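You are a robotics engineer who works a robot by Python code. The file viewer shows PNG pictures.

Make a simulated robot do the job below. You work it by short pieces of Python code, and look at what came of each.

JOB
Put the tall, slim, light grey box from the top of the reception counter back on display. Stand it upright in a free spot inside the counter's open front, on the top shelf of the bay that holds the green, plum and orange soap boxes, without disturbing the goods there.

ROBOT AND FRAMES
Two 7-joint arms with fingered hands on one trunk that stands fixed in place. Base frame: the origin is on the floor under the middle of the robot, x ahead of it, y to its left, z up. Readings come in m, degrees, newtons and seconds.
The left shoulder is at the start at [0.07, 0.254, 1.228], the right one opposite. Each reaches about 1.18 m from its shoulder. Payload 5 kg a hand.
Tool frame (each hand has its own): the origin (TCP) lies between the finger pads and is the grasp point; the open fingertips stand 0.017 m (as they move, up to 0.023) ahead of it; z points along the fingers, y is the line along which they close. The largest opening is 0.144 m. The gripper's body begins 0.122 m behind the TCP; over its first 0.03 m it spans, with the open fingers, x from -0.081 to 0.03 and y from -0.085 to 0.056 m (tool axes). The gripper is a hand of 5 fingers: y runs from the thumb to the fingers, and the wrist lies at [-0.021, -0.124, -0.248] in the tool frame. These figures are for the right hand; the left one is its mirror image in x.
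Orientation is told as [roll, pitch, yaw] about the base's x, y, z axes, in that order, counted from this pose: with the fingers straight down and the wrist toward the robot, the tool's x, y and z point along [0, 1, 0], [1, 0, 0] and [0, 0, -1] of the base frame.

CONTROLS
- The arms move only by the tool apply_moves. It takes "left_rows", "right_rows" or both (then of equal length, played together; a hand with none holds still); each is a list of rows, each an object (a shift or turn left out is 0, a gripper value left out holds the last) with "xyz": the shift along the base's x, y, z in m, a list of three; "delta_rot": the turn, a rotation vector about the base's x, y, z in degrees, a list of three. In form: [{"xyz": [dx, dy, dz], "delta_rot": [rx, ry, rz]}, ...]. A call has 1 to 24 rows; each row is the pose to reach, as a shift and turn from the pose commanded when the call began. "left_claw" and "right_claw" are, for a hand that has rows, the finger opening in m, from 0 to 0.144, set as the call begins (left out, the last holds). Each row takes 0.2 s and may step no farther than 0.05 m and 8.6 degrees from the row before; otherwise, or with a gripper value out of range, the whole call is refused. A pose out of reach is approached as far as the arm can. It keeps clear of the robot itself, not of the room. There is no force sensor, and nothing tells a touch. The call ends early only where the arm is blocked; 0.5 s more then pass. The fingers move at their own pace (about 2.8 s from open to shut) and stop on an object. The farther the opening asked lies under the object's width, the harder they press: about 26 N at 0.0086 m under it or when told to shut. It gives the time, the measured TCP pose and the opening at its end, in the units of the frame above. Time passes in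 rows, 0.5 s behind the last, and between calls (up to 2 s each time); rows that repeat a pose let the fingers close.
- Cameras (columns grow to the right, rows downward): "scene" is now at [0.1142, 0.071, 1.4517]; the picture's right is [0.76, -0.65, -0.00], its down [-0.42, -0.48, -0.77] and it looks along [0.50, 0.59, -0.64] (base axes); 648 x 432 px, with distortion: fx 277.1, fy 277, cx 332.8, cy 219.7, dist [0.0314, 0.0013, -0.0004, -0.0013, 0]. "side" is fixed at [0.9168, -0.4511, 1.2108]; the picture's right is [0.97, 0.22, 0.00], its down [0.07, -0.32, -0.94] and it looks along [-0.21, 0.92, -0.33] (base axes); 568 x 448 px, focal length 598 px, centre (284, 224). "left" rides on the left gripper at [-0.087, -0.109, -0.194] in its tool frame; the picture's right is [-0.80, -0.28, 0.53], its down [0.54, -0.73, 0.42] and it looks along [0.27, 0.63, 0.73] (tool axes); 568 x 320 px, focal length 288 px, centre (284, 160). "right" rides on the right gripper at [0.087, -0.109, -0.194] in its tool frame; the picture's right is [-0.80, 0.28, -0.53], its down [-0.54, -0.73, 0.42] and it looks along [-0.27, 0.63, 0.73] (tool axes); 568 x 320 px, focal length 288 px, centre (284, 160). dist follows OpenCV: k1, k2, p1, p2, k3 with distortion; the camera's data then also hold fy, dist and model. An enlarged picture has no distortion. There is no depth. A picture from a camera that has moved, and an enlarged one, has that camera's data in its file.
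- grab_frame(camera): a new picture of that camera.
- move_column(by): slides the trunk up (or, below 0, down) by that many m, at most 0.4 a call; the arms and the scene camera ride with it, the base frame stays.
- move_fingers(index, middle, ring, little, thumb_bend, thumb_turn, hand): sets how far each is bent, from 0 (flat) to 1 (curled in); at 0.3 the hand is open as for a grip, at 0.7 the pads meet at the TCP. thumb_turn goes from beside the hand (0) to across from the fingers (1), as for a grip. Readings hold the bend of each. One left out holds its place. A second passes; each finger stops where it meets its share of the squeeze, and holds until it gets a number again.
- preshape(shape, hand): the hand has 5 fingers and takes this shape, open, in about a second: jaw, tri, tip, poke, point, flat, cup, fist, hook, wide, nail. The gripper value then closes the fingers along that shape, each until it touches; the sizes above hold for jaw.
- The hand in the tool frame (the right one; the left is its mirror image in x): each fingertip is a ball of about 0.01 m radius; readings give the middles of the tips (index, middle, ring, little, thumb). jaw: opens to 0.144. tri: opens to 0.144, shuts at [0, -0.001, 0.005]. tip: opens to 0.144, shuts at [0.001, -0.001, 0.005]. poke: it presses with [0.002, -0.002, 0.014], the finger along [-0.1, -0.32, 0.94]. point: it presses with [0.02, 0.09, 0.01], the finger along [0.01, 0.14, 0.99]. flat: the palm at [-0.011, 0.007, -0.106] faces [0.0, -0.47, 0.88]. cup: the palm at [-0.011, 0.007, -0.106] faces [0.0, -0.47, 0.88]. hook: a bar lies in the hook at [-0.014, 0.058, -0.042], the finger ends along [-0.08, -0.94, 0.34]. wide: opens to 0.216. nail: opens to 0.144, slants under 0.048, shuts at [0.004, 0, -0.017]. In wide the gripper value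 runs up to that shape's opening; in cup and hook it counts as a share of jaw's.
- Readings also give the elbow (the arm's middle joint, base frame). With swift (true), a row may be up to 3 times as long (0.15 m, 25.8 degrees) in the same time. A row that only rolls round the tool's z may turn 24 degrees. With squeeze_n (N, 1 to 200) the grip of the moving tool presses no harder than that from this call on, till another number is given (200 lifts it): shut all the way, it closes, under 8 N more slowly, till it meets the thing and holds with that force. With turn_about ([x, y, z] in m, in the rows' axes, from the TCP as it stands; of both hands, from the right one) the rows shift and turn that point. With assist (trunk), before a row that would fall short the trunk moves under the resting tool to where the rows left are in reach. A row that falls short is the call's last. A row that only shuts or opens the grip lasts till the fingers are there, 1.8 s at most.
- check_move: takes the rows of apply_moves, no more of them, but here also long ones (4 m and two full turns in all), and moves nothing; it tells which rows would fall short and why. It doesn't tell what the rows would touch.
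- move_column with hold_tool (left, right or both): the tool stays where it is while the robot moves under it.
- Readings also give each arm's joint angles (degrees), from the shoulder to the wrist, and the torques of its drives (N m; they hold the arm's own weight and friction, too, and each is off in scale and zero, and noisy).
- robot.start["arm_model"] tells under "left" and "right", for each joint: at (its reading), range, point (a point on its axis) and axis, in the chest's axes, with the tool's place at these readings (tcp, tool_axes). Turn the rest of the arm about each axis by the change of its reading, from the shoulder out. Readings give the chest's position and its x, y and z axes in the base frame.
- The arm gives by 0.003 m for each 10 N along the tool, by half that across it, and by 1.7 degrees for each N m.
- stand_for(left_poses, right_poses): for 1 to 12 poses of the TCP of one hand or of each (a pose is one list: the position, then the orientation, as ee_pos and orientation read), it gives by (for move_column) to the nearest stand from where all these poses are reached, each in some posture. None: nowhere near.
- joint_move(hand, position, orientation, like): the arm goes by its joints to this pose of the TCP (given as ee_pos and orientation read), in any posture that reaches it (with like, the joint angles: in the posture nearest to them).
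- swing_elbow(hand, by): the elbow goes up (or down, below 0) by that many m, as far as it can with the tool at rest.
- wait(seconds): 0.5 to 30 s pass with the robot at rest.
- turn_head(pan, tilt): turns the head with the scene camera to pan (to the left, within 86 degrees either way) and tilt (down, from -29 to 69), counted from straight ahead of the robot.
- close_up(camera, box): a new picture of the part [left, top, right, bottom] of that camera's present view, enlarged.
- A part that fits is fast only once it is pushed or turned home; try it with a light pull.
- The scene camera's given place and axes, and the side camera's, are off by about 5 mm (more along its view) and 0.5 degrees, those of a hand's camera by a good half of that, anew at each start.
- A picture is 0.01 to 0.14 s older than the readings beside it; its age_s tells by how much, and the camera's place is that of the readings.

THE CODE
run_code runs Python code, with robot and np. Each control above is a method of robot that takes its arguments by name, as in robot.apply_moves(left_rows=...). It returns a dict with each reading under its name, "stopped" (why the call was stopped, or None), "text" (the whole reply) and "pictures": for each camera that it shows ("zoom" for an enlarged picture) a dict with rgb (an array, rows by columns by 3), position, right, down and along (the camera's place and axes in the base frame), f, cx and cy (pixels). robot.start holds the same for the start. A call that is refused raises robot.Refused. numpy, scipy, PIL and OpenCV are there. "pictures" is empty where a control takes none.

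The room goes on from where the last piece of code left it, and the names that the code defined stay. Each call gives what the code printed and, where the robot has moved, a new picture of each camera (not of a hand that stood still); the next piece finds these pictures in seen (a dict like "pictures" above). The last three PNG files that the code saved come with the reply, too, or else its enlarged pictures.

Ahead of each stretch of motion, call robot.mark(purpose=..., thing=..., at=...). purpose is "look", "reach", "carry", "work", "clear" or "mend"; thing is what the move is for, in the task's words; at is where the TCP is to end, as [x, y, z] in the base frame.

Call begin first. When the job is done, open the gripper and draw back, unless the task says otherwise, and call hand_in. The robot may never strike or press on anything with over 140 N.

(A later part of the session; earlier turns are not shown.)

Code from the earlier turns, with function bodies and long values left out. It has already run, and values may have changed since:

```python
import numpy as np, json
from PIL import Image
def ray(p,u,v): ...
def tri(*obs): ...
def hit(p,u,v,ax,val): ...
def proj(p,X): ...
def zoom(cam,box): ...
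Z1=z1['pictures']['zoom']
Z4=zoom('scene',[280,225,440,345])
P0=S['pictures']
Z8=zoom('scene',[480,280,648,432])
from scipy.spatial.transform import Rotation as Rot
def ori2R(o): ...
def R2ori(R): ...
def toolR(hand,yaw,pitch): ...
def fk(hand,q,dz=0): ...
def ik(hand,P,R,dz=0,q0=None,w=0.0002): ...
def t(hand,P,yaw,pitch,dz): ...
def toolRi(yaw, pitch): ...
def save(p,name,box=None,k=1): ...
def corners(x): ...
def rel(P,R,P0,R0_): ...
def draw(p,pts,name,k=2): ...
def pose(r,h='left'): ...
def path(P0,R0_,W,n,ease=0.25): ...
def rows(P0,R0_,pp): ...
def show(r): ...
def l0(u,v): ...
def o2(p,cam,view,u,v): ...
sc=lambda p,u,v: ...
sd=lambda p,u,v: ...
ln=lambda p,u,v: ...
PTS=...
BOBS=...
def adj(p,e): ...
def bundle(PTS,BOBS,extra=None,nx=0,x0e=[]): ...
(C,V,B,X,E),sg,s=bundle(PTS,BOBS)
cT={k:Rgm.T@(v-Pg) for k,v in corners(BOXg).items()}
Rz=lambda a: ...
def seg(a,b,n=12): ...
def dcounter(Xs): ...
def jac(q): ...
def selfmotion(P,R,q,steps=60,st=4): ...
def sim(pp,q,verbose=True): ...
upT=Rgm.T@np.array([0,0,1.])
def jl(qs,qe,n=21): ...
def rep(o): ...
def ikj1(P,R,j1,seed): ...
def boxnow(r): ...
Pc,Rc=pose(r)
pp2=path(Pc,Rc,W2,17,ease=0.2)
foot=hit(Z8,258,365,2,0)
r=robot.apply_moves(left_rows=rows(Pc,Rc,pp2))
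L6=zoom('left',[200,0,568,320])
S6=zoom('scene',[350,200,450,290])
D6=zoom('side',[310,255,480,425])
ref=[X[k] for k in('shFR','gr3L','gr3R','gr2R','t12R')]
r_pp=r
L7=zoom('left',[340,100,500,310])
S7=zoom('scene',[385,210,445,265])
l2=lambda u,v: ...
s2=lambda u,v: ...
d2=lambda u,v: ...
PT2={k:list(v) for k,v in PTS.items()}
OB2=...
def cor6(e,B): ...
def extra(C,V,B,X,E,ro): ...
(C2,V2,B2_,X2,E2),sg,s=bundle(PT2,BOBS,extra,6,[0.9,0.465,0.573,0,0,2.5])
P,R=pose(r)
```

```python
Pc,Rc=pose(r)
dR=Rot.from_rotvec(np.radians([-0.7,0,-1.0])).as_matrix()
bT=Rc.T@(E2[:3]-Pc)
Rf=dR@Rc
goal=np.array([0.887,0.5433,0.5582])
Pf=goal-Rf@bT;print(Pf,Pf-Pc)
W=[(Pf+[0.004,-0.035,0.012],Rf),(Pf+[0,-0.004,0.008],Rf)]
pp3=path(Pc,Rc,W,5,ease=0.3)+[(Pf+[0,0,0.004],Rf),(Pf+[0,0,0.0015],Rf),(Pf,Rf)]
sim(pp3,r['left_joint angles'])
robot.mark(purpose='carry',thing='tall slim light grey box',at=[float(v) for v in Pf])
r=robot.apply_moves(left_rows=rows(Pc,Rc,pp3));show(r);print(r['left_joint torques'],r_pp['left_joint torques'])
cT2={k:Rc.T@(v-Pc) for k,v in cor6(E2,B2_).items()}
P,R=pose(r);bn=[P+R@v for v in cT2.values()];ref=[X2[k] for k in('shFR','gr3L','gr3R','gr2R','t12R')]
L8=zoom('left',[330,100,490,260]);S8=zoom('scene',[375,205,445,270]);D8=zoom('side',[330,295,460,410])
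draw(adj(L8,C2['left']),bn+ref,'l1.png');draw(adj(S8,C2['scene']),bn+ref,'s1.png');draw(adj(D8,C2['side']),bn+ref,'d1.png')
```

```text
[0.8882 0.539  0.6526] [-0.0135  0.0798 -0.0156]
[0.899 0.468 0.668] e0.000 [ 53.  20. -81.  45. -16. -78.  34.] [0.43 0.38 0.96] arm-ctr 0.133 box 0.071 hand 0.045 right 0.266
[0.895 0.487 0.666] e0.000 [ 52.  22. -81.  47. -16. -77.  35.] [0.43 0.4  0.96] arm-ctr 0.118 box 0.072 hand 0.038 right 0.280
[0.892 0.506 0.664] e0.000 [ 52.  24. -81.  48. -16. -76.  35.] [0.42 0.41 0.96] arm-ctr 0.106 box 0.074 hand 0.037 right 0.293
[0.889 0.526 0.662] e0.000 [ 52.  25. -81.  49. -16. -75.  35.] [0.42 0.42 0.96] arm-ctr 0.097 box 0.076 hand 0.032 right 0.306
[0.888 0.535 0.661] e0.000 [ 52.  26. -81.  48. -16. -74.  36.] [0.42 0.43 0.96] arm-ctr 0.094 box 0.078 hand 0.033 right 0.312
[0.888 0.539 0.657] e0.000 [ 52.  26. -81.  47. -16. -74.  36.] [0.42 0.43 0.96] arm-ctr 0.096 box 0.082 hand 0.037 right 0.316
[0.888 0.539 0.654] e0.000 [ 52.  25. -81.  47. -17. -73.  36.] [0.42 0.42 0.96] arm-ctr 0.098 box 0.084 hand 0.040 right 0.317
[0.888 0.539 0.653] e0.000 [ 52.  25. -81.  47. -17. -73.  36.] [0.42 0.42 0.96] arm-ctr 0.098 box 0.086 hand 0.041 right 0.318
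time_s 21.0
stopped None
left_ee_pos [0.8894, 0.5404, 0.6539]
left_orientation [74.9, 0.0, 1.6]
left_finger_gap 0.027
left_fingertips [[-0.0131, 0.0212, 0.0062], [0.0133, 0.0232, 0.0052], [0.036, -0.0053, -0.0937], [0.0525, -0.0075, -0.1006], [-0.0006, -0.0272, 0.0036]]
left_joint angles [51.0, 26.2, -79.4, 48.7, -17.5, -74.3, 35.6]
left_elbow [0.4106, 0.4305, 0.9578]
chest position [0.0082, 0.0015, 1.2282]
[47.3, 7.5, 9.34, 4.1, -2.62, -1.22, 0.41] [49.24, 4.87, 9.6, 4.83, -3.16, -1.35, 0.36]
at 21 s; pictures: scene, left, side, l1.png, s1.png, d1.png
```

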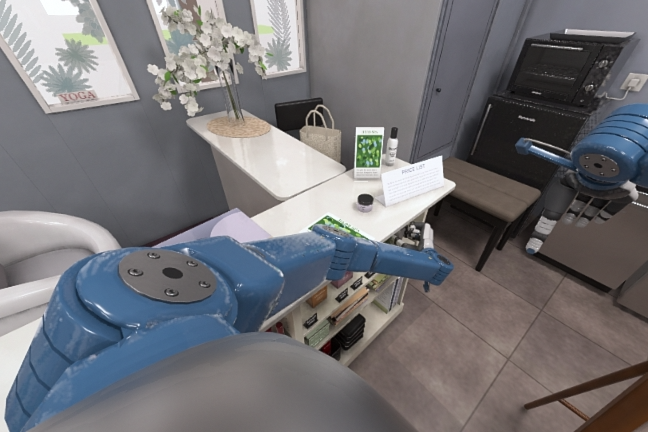

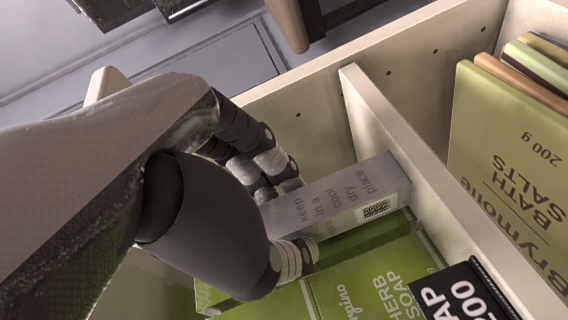

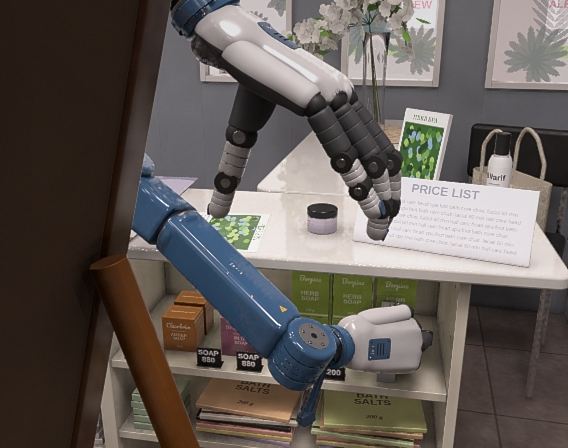

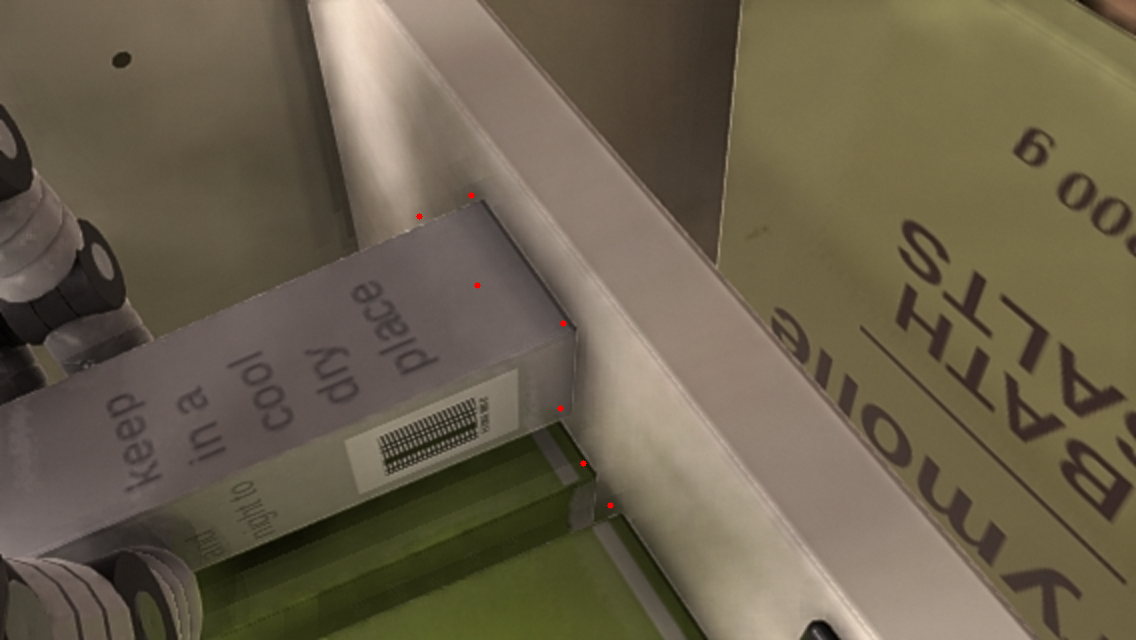

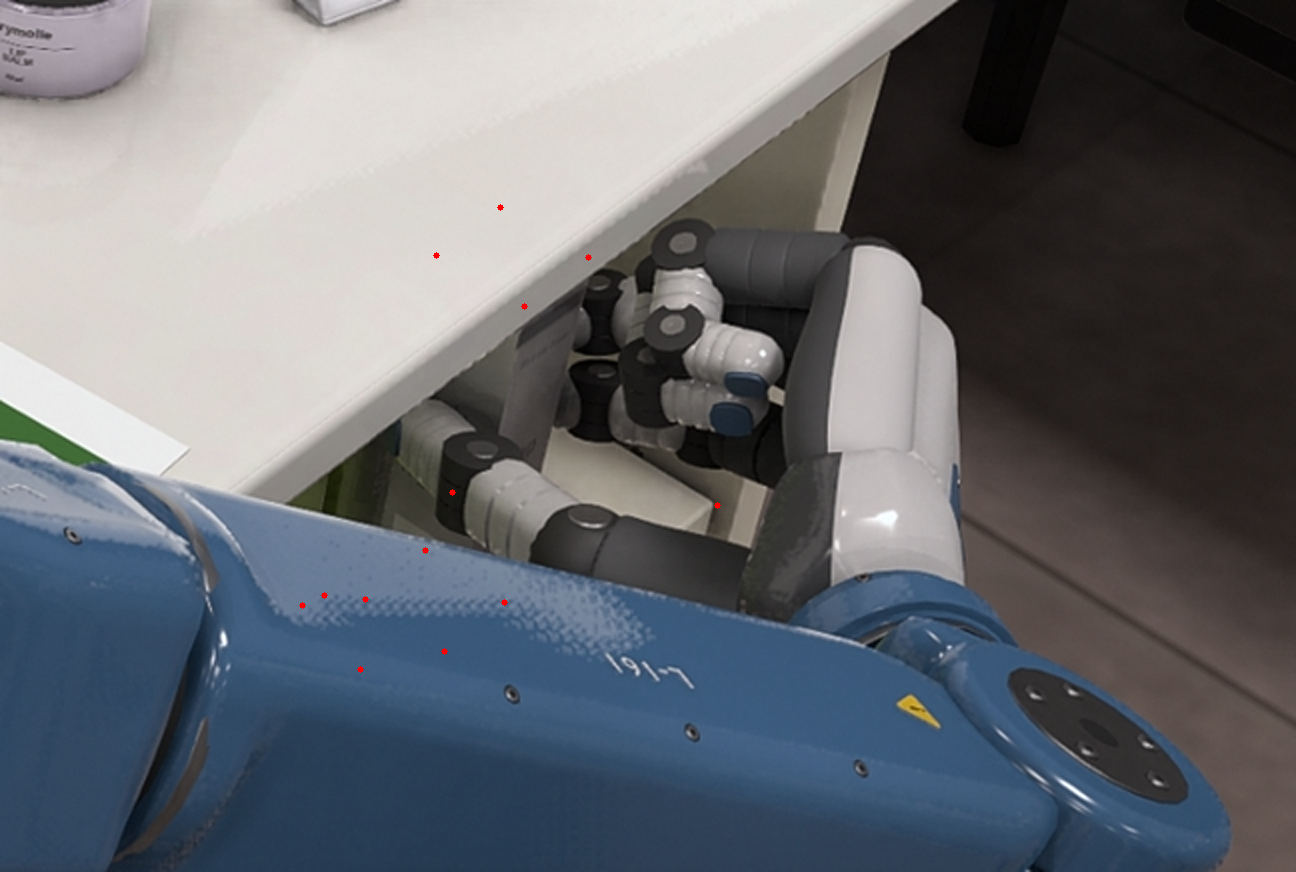

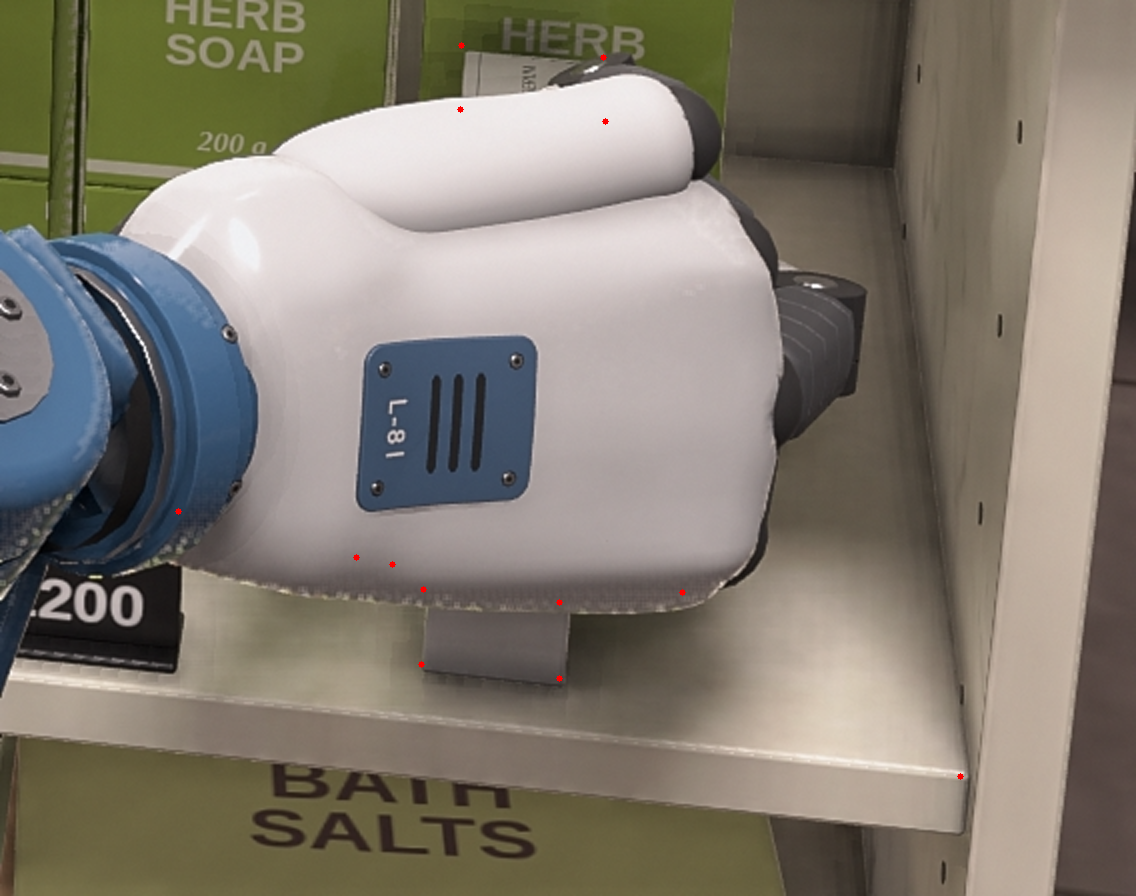

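```python
La=adj(L8,C2['left']);Da=adj(D8,C2['side'])
for nm,a,b in [('RFb',(483,200),(565,685)),('LFb',(575,329),(423,671))]:
    print(nm,tri((La,a[0]/2,a[1]/2),(Da,b[0]/2,b[1]/2)))
def plane(p,a,b):
    o,d1=ray(p,a[0]/2,a[1]/2);_,d2_=ray(p,b[0]/2,b[1]/2);n=np.cross(d1,d2_);return n,n@o
n1,c1=plane(La,(388,0),(862,590));n2,c2=plane(Da,(0,677),(962,776))
for x in(0.87,0.905):print('edge',x,np.linalg.solve([n1[1:],n2[1:]],[c1-n1[0]*x,c2-n2[0]*x]))
```

```text
RFb (array([0.9062, 0.5332, 0.5559]), [0.0008, 0.0008])
LFb (array([0.8723, 0.5302, 0.5568]), [0.0009, 0.0009])
edge 0.87 [0.5142 0.5526]
edge 0.905 [0.5148 0.5533]
at 21 s; pictures: none, as the robot has not moved
```

```python
Z1a=adj(Z1,C2['side'])
print('gr3L',tri((La,596/2,472/2),(Z1a,836/2,650/2)));print('gr2R',tri((La,620/2,513/2),(Z1a,824/2,647/2)))
L9=zoom('left',[375,140,445,230]);D9=zoom('side',[360,360,420,400])
save(L9,'l1.png',k=2);save(D9,'d1.png',k=2)
```

```text
gr3L (array([0.8609, 0.5729, 0.5569]), [0.0007, 0.0007])
gr2R (array([0.8528, 0.5757, 0.5564]), [0.0011, 0.0011])
at 21 s; pictures: l1.png, d1.png
```

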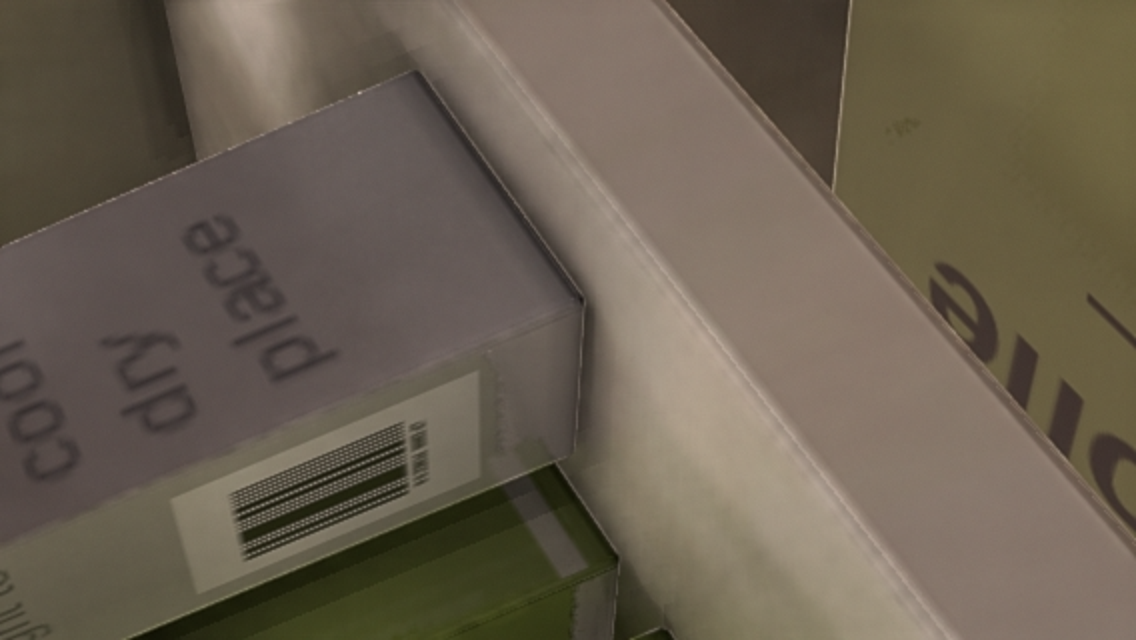

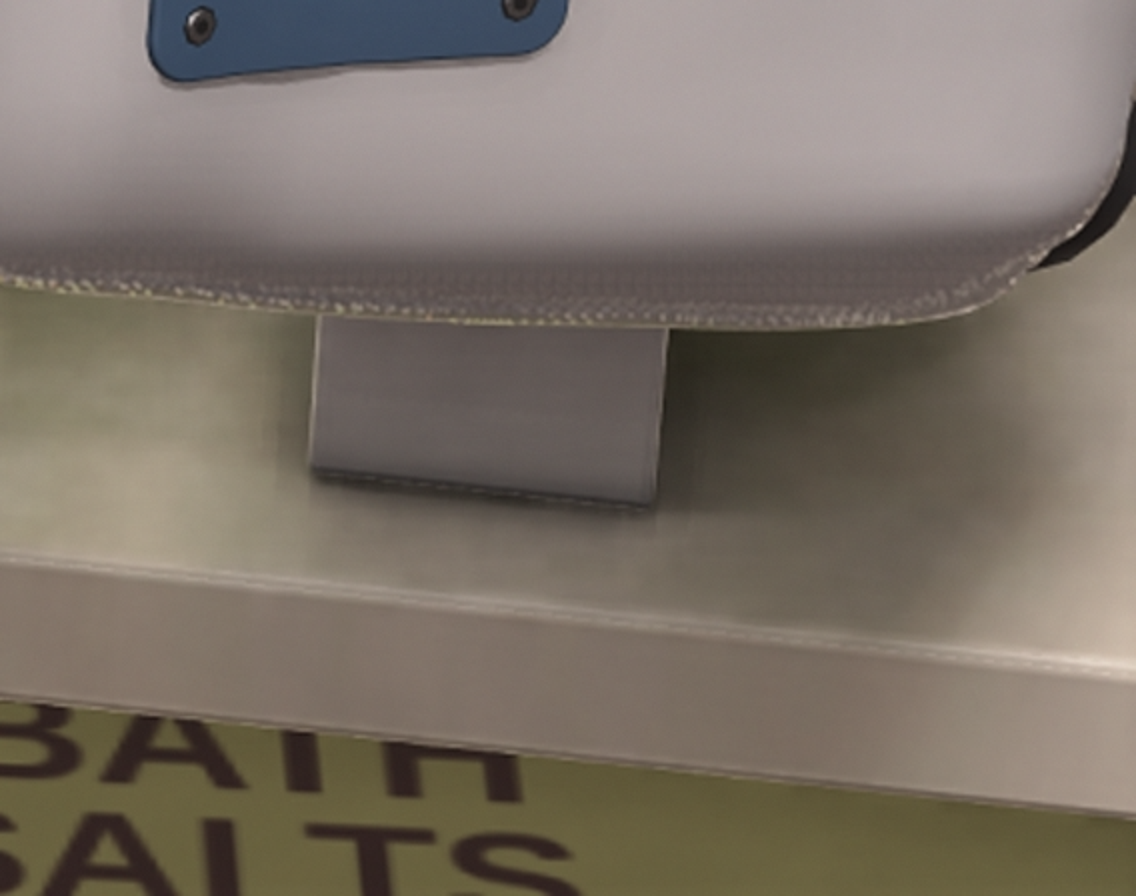

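```python
END=np.array([0.85,0.37,0.68])
robot.mark(purpose='clear',thing='tall slim light grey box',at=[float(v) for v in END])
r=robot.apply_moves(left_rows=[{'xyz':[0,0,0]}],left_claw=0.058);show(r)
L10=zoom('left',[230,100,450,300]);save(L10,'l1.png',k=2)
Pc,Rc=pose(r)
bk=-np.array([Rc[0,2],Rc[1,2],0]);bk/=np.linalg.norm(bk)
pp4=path(Pc,Rc,[(Pc+0.04*bk+[0,0,0.002],Rc),(Pc+0.085*bk+[-0.002,0,0.007],Rc),(END,Rc)],8,ease=0.35)
sim(pp4,r['left_joint angles']);print(robot.check_move(left_rows=rows(Pc,Rc,pp4))['text'])
```

```text
time_s 22.9
stopped None
left_ee_pos [0.8894, 0.5401, 0.6537]
left_orientation [74.9, 0.0, 1.4]
left_finger_gap 0.0581
left_fingertips [[-0.012, 0.039, 0.006], [0.0118, 0.0386, 0.0063], [0.0351, -0.0102, -0.0791], [0.0521, -0.0116, -0.0871], [0.0, -0.041, 0.0046]]
left_joint angles [51.0, 26.3, -79.4, 48.8, -17.4, -74.3, 35.6]
left_elbow [0.4106, 0.4305, 0.9578]
chest position [0.0081, 0.0015, 1.2282]
[0.89  0.53  0.654] e0.000 [ 51.  25. -79.  46. -17. -74.  36.] [0.42 0.42 0.96] arm-ctr 0.102 box 0.084 hand 0.040 right 0.311
[0.89  0.51  0.655] e0.000 [ 51.  23. -79.  47. -17. -75.  35.] [0.42 0.41 0.95] arm-ctr 0.111 box 0.083 hand 0.043 right 0.299
[0.89  0.48  0.658] e0.000 [ 51.  22. -80.  47. -17. -77.  35.] [0.42 0.39 0.95] arm-ctr 0.128 box 0.081 hand 0.048 right 0.282
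[0.889 0.45  0.661] e0.000 [ 51.  20. -80.  48. -17. -80.  34.] [0.43 0.38 0.95] arm-ctr 0.140 box 0.077 hand 0.060 right 0.266
[0.882 0.422 0.666] e0.000 [ 51.  19. -80.  51. -17. -83.  33.] [0.43 0.38 0.95] arm-ctr 0.146 box 0.077 hand 0.080 right 0.253
[0.869 0.396 0.673] e0.000 [ 51.  19. -80.  55. -18. -87.  33.] [0.43 0.38 0.95] arm-ctr 0.146 box 0.084 hand 0.102 right 0.243
[0.857 0.378 0.677] e0.000 [ 50.  19. -80.  58. -18. -90.  32.] [0.42 0.38 0.94] arm-ctr 0.144 box 0.092 hand 0.117 right 0.238
[0.85 0.37 0.68] e0.000 [ 50.  20. -80.  60. -18. -91.  32.] [0.42 0.38 0.94] arm-ctr 0.143 box 0.097 hand 0.123 right 0.236
every row is in reach
left fingertips at the last pose, as now bent (base frame): [[0.888, 0.373, 0.665], [0.888, 0.379, 0.689], [0.841, 0.302, 0.733], [0.839, 0.298, 0.752], [0.808, 0.372, 0.678]]
at 23 s; pictures: scene, left, side, l1.png
```

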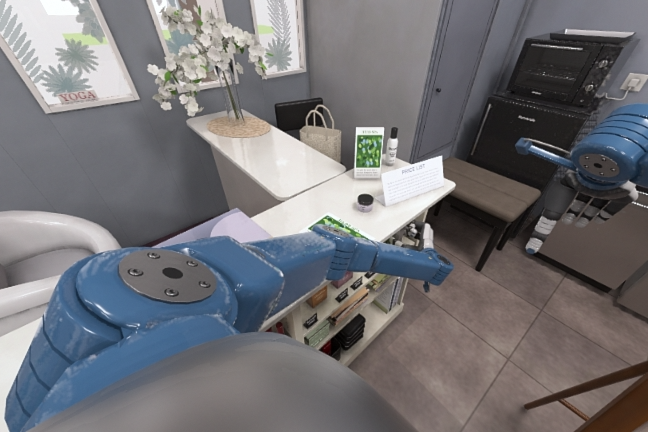

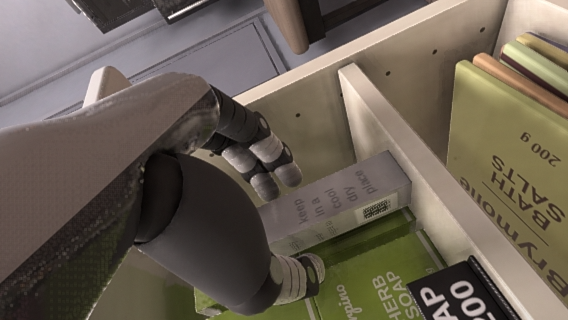

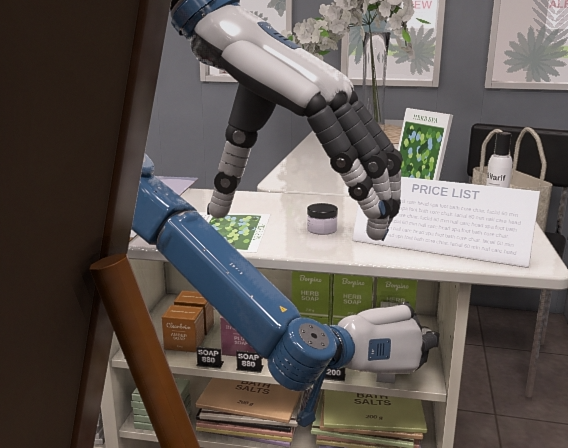

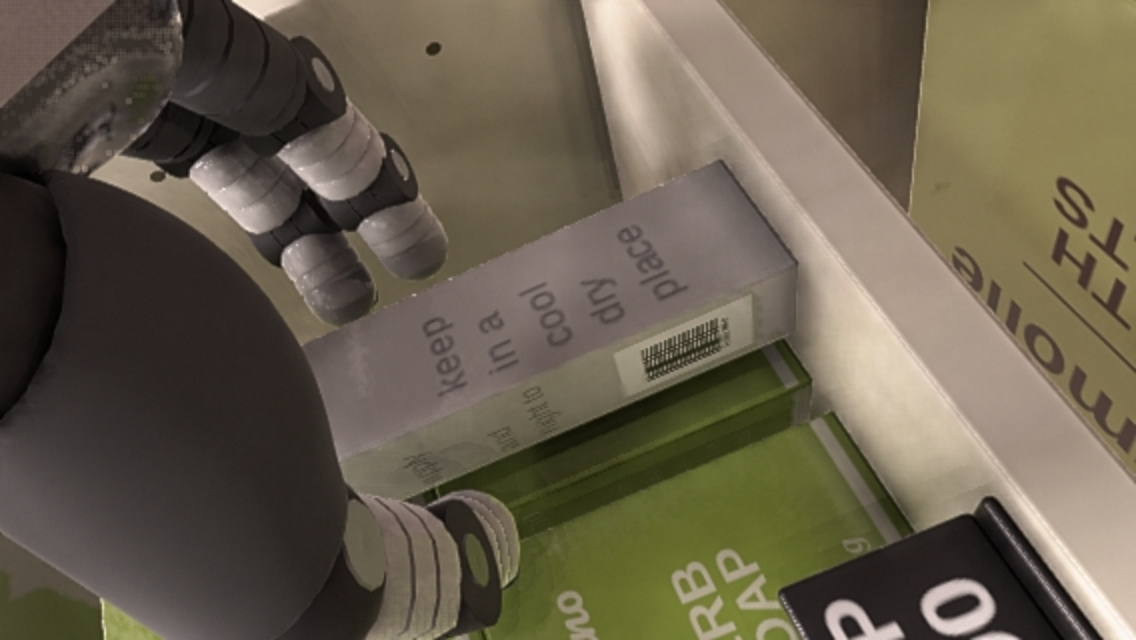

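```python
r=robot.apply_moves(left_rows=rows(Pc,Rc,pp4));show(r)
F1=zoom('side',[100,240,470,448]);F2=zoom('scene',[280,225,440,345]);F3=zoom('left',[230,80,480,320])
Image.fromarray(np.hstack([Z1['rgb'],F1['rgb']])).save('d1.png')
Image.fromarray(np.hstack([Z4['rgb'],F2['rgb']])).save('s1.png')
save(F3,'l1.png',k=2)
```

```text
time_s 24.9
stopped None
left_ee_pos [0.8501, 0.3686, 0.6792]
left_orientation [74.9, -0.1, 1.3]
left_finger_gap 0.0581
left_fingertips [[-0.012, 0.039, 0.006], [0.0118, 0.0386, 0.0063], [0.0351, -0.0102, -0.0791], [0.0508, -0.0124, -0.0884], [0.0, -0.041, 0.0046]]
left_joint angles [50.4, 20.7, -80.8, 62.1, -17.5, -92.5, 32.2]
left_elbow [0.4187, 0.3858, 0.9424]
chest position [0.008, 0.0008, 1.2279]
at 25 s; pictures: scene, left, side, d1.png, s1.png, l1.png
```

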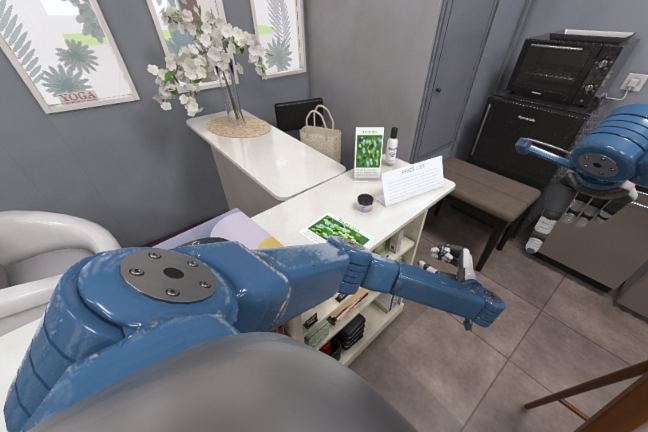

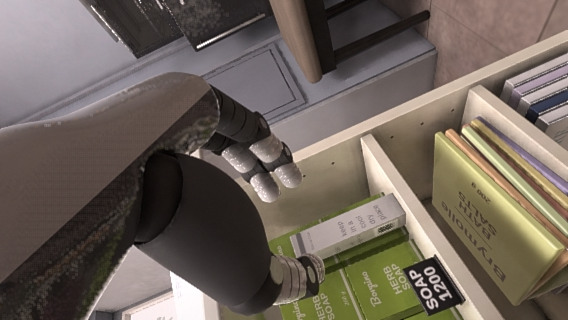

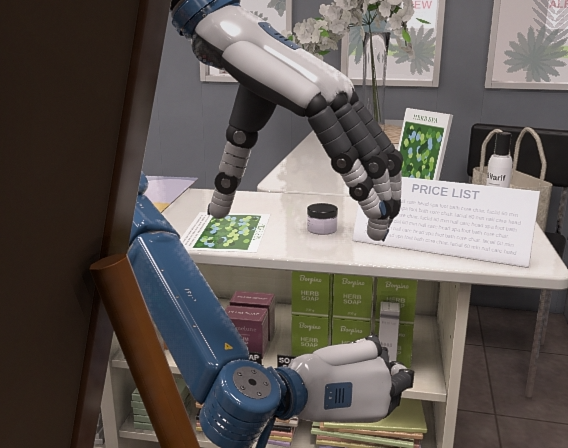

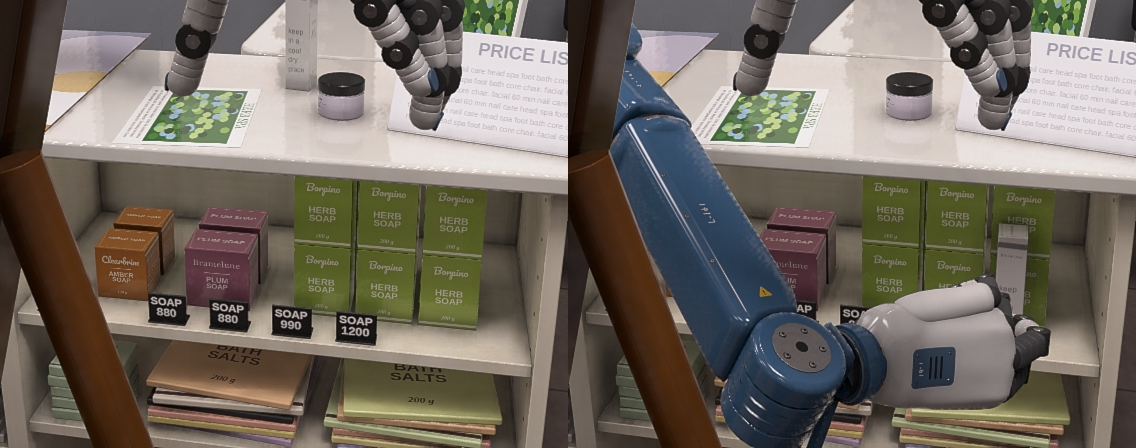

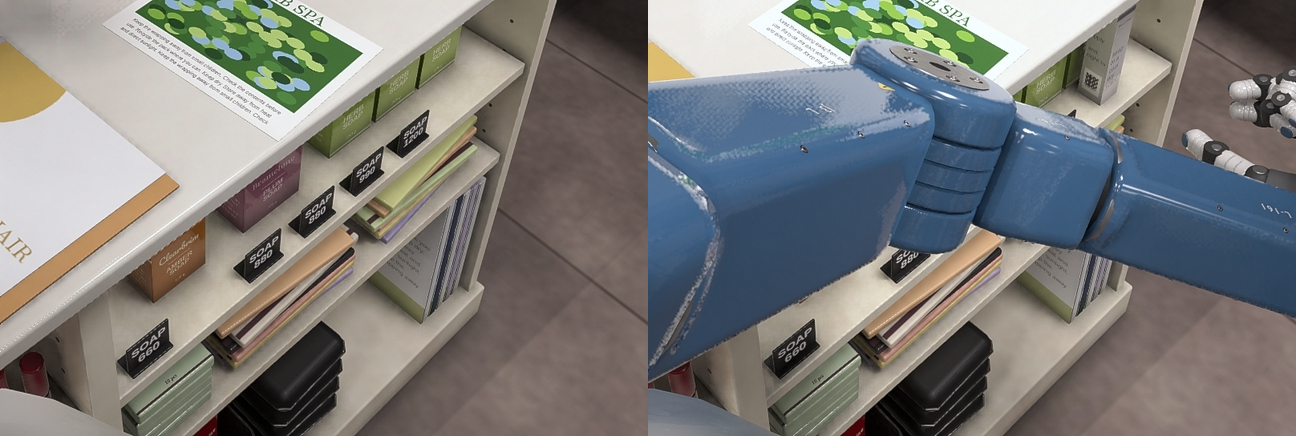

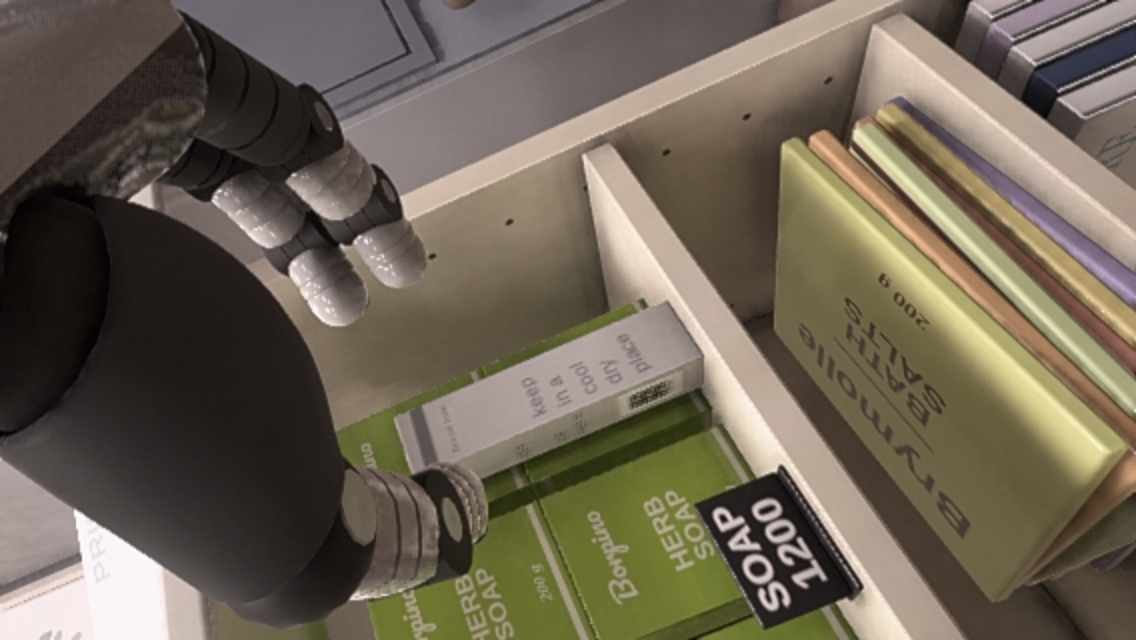

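Request:
hand_in()

```text
Handed in.
```

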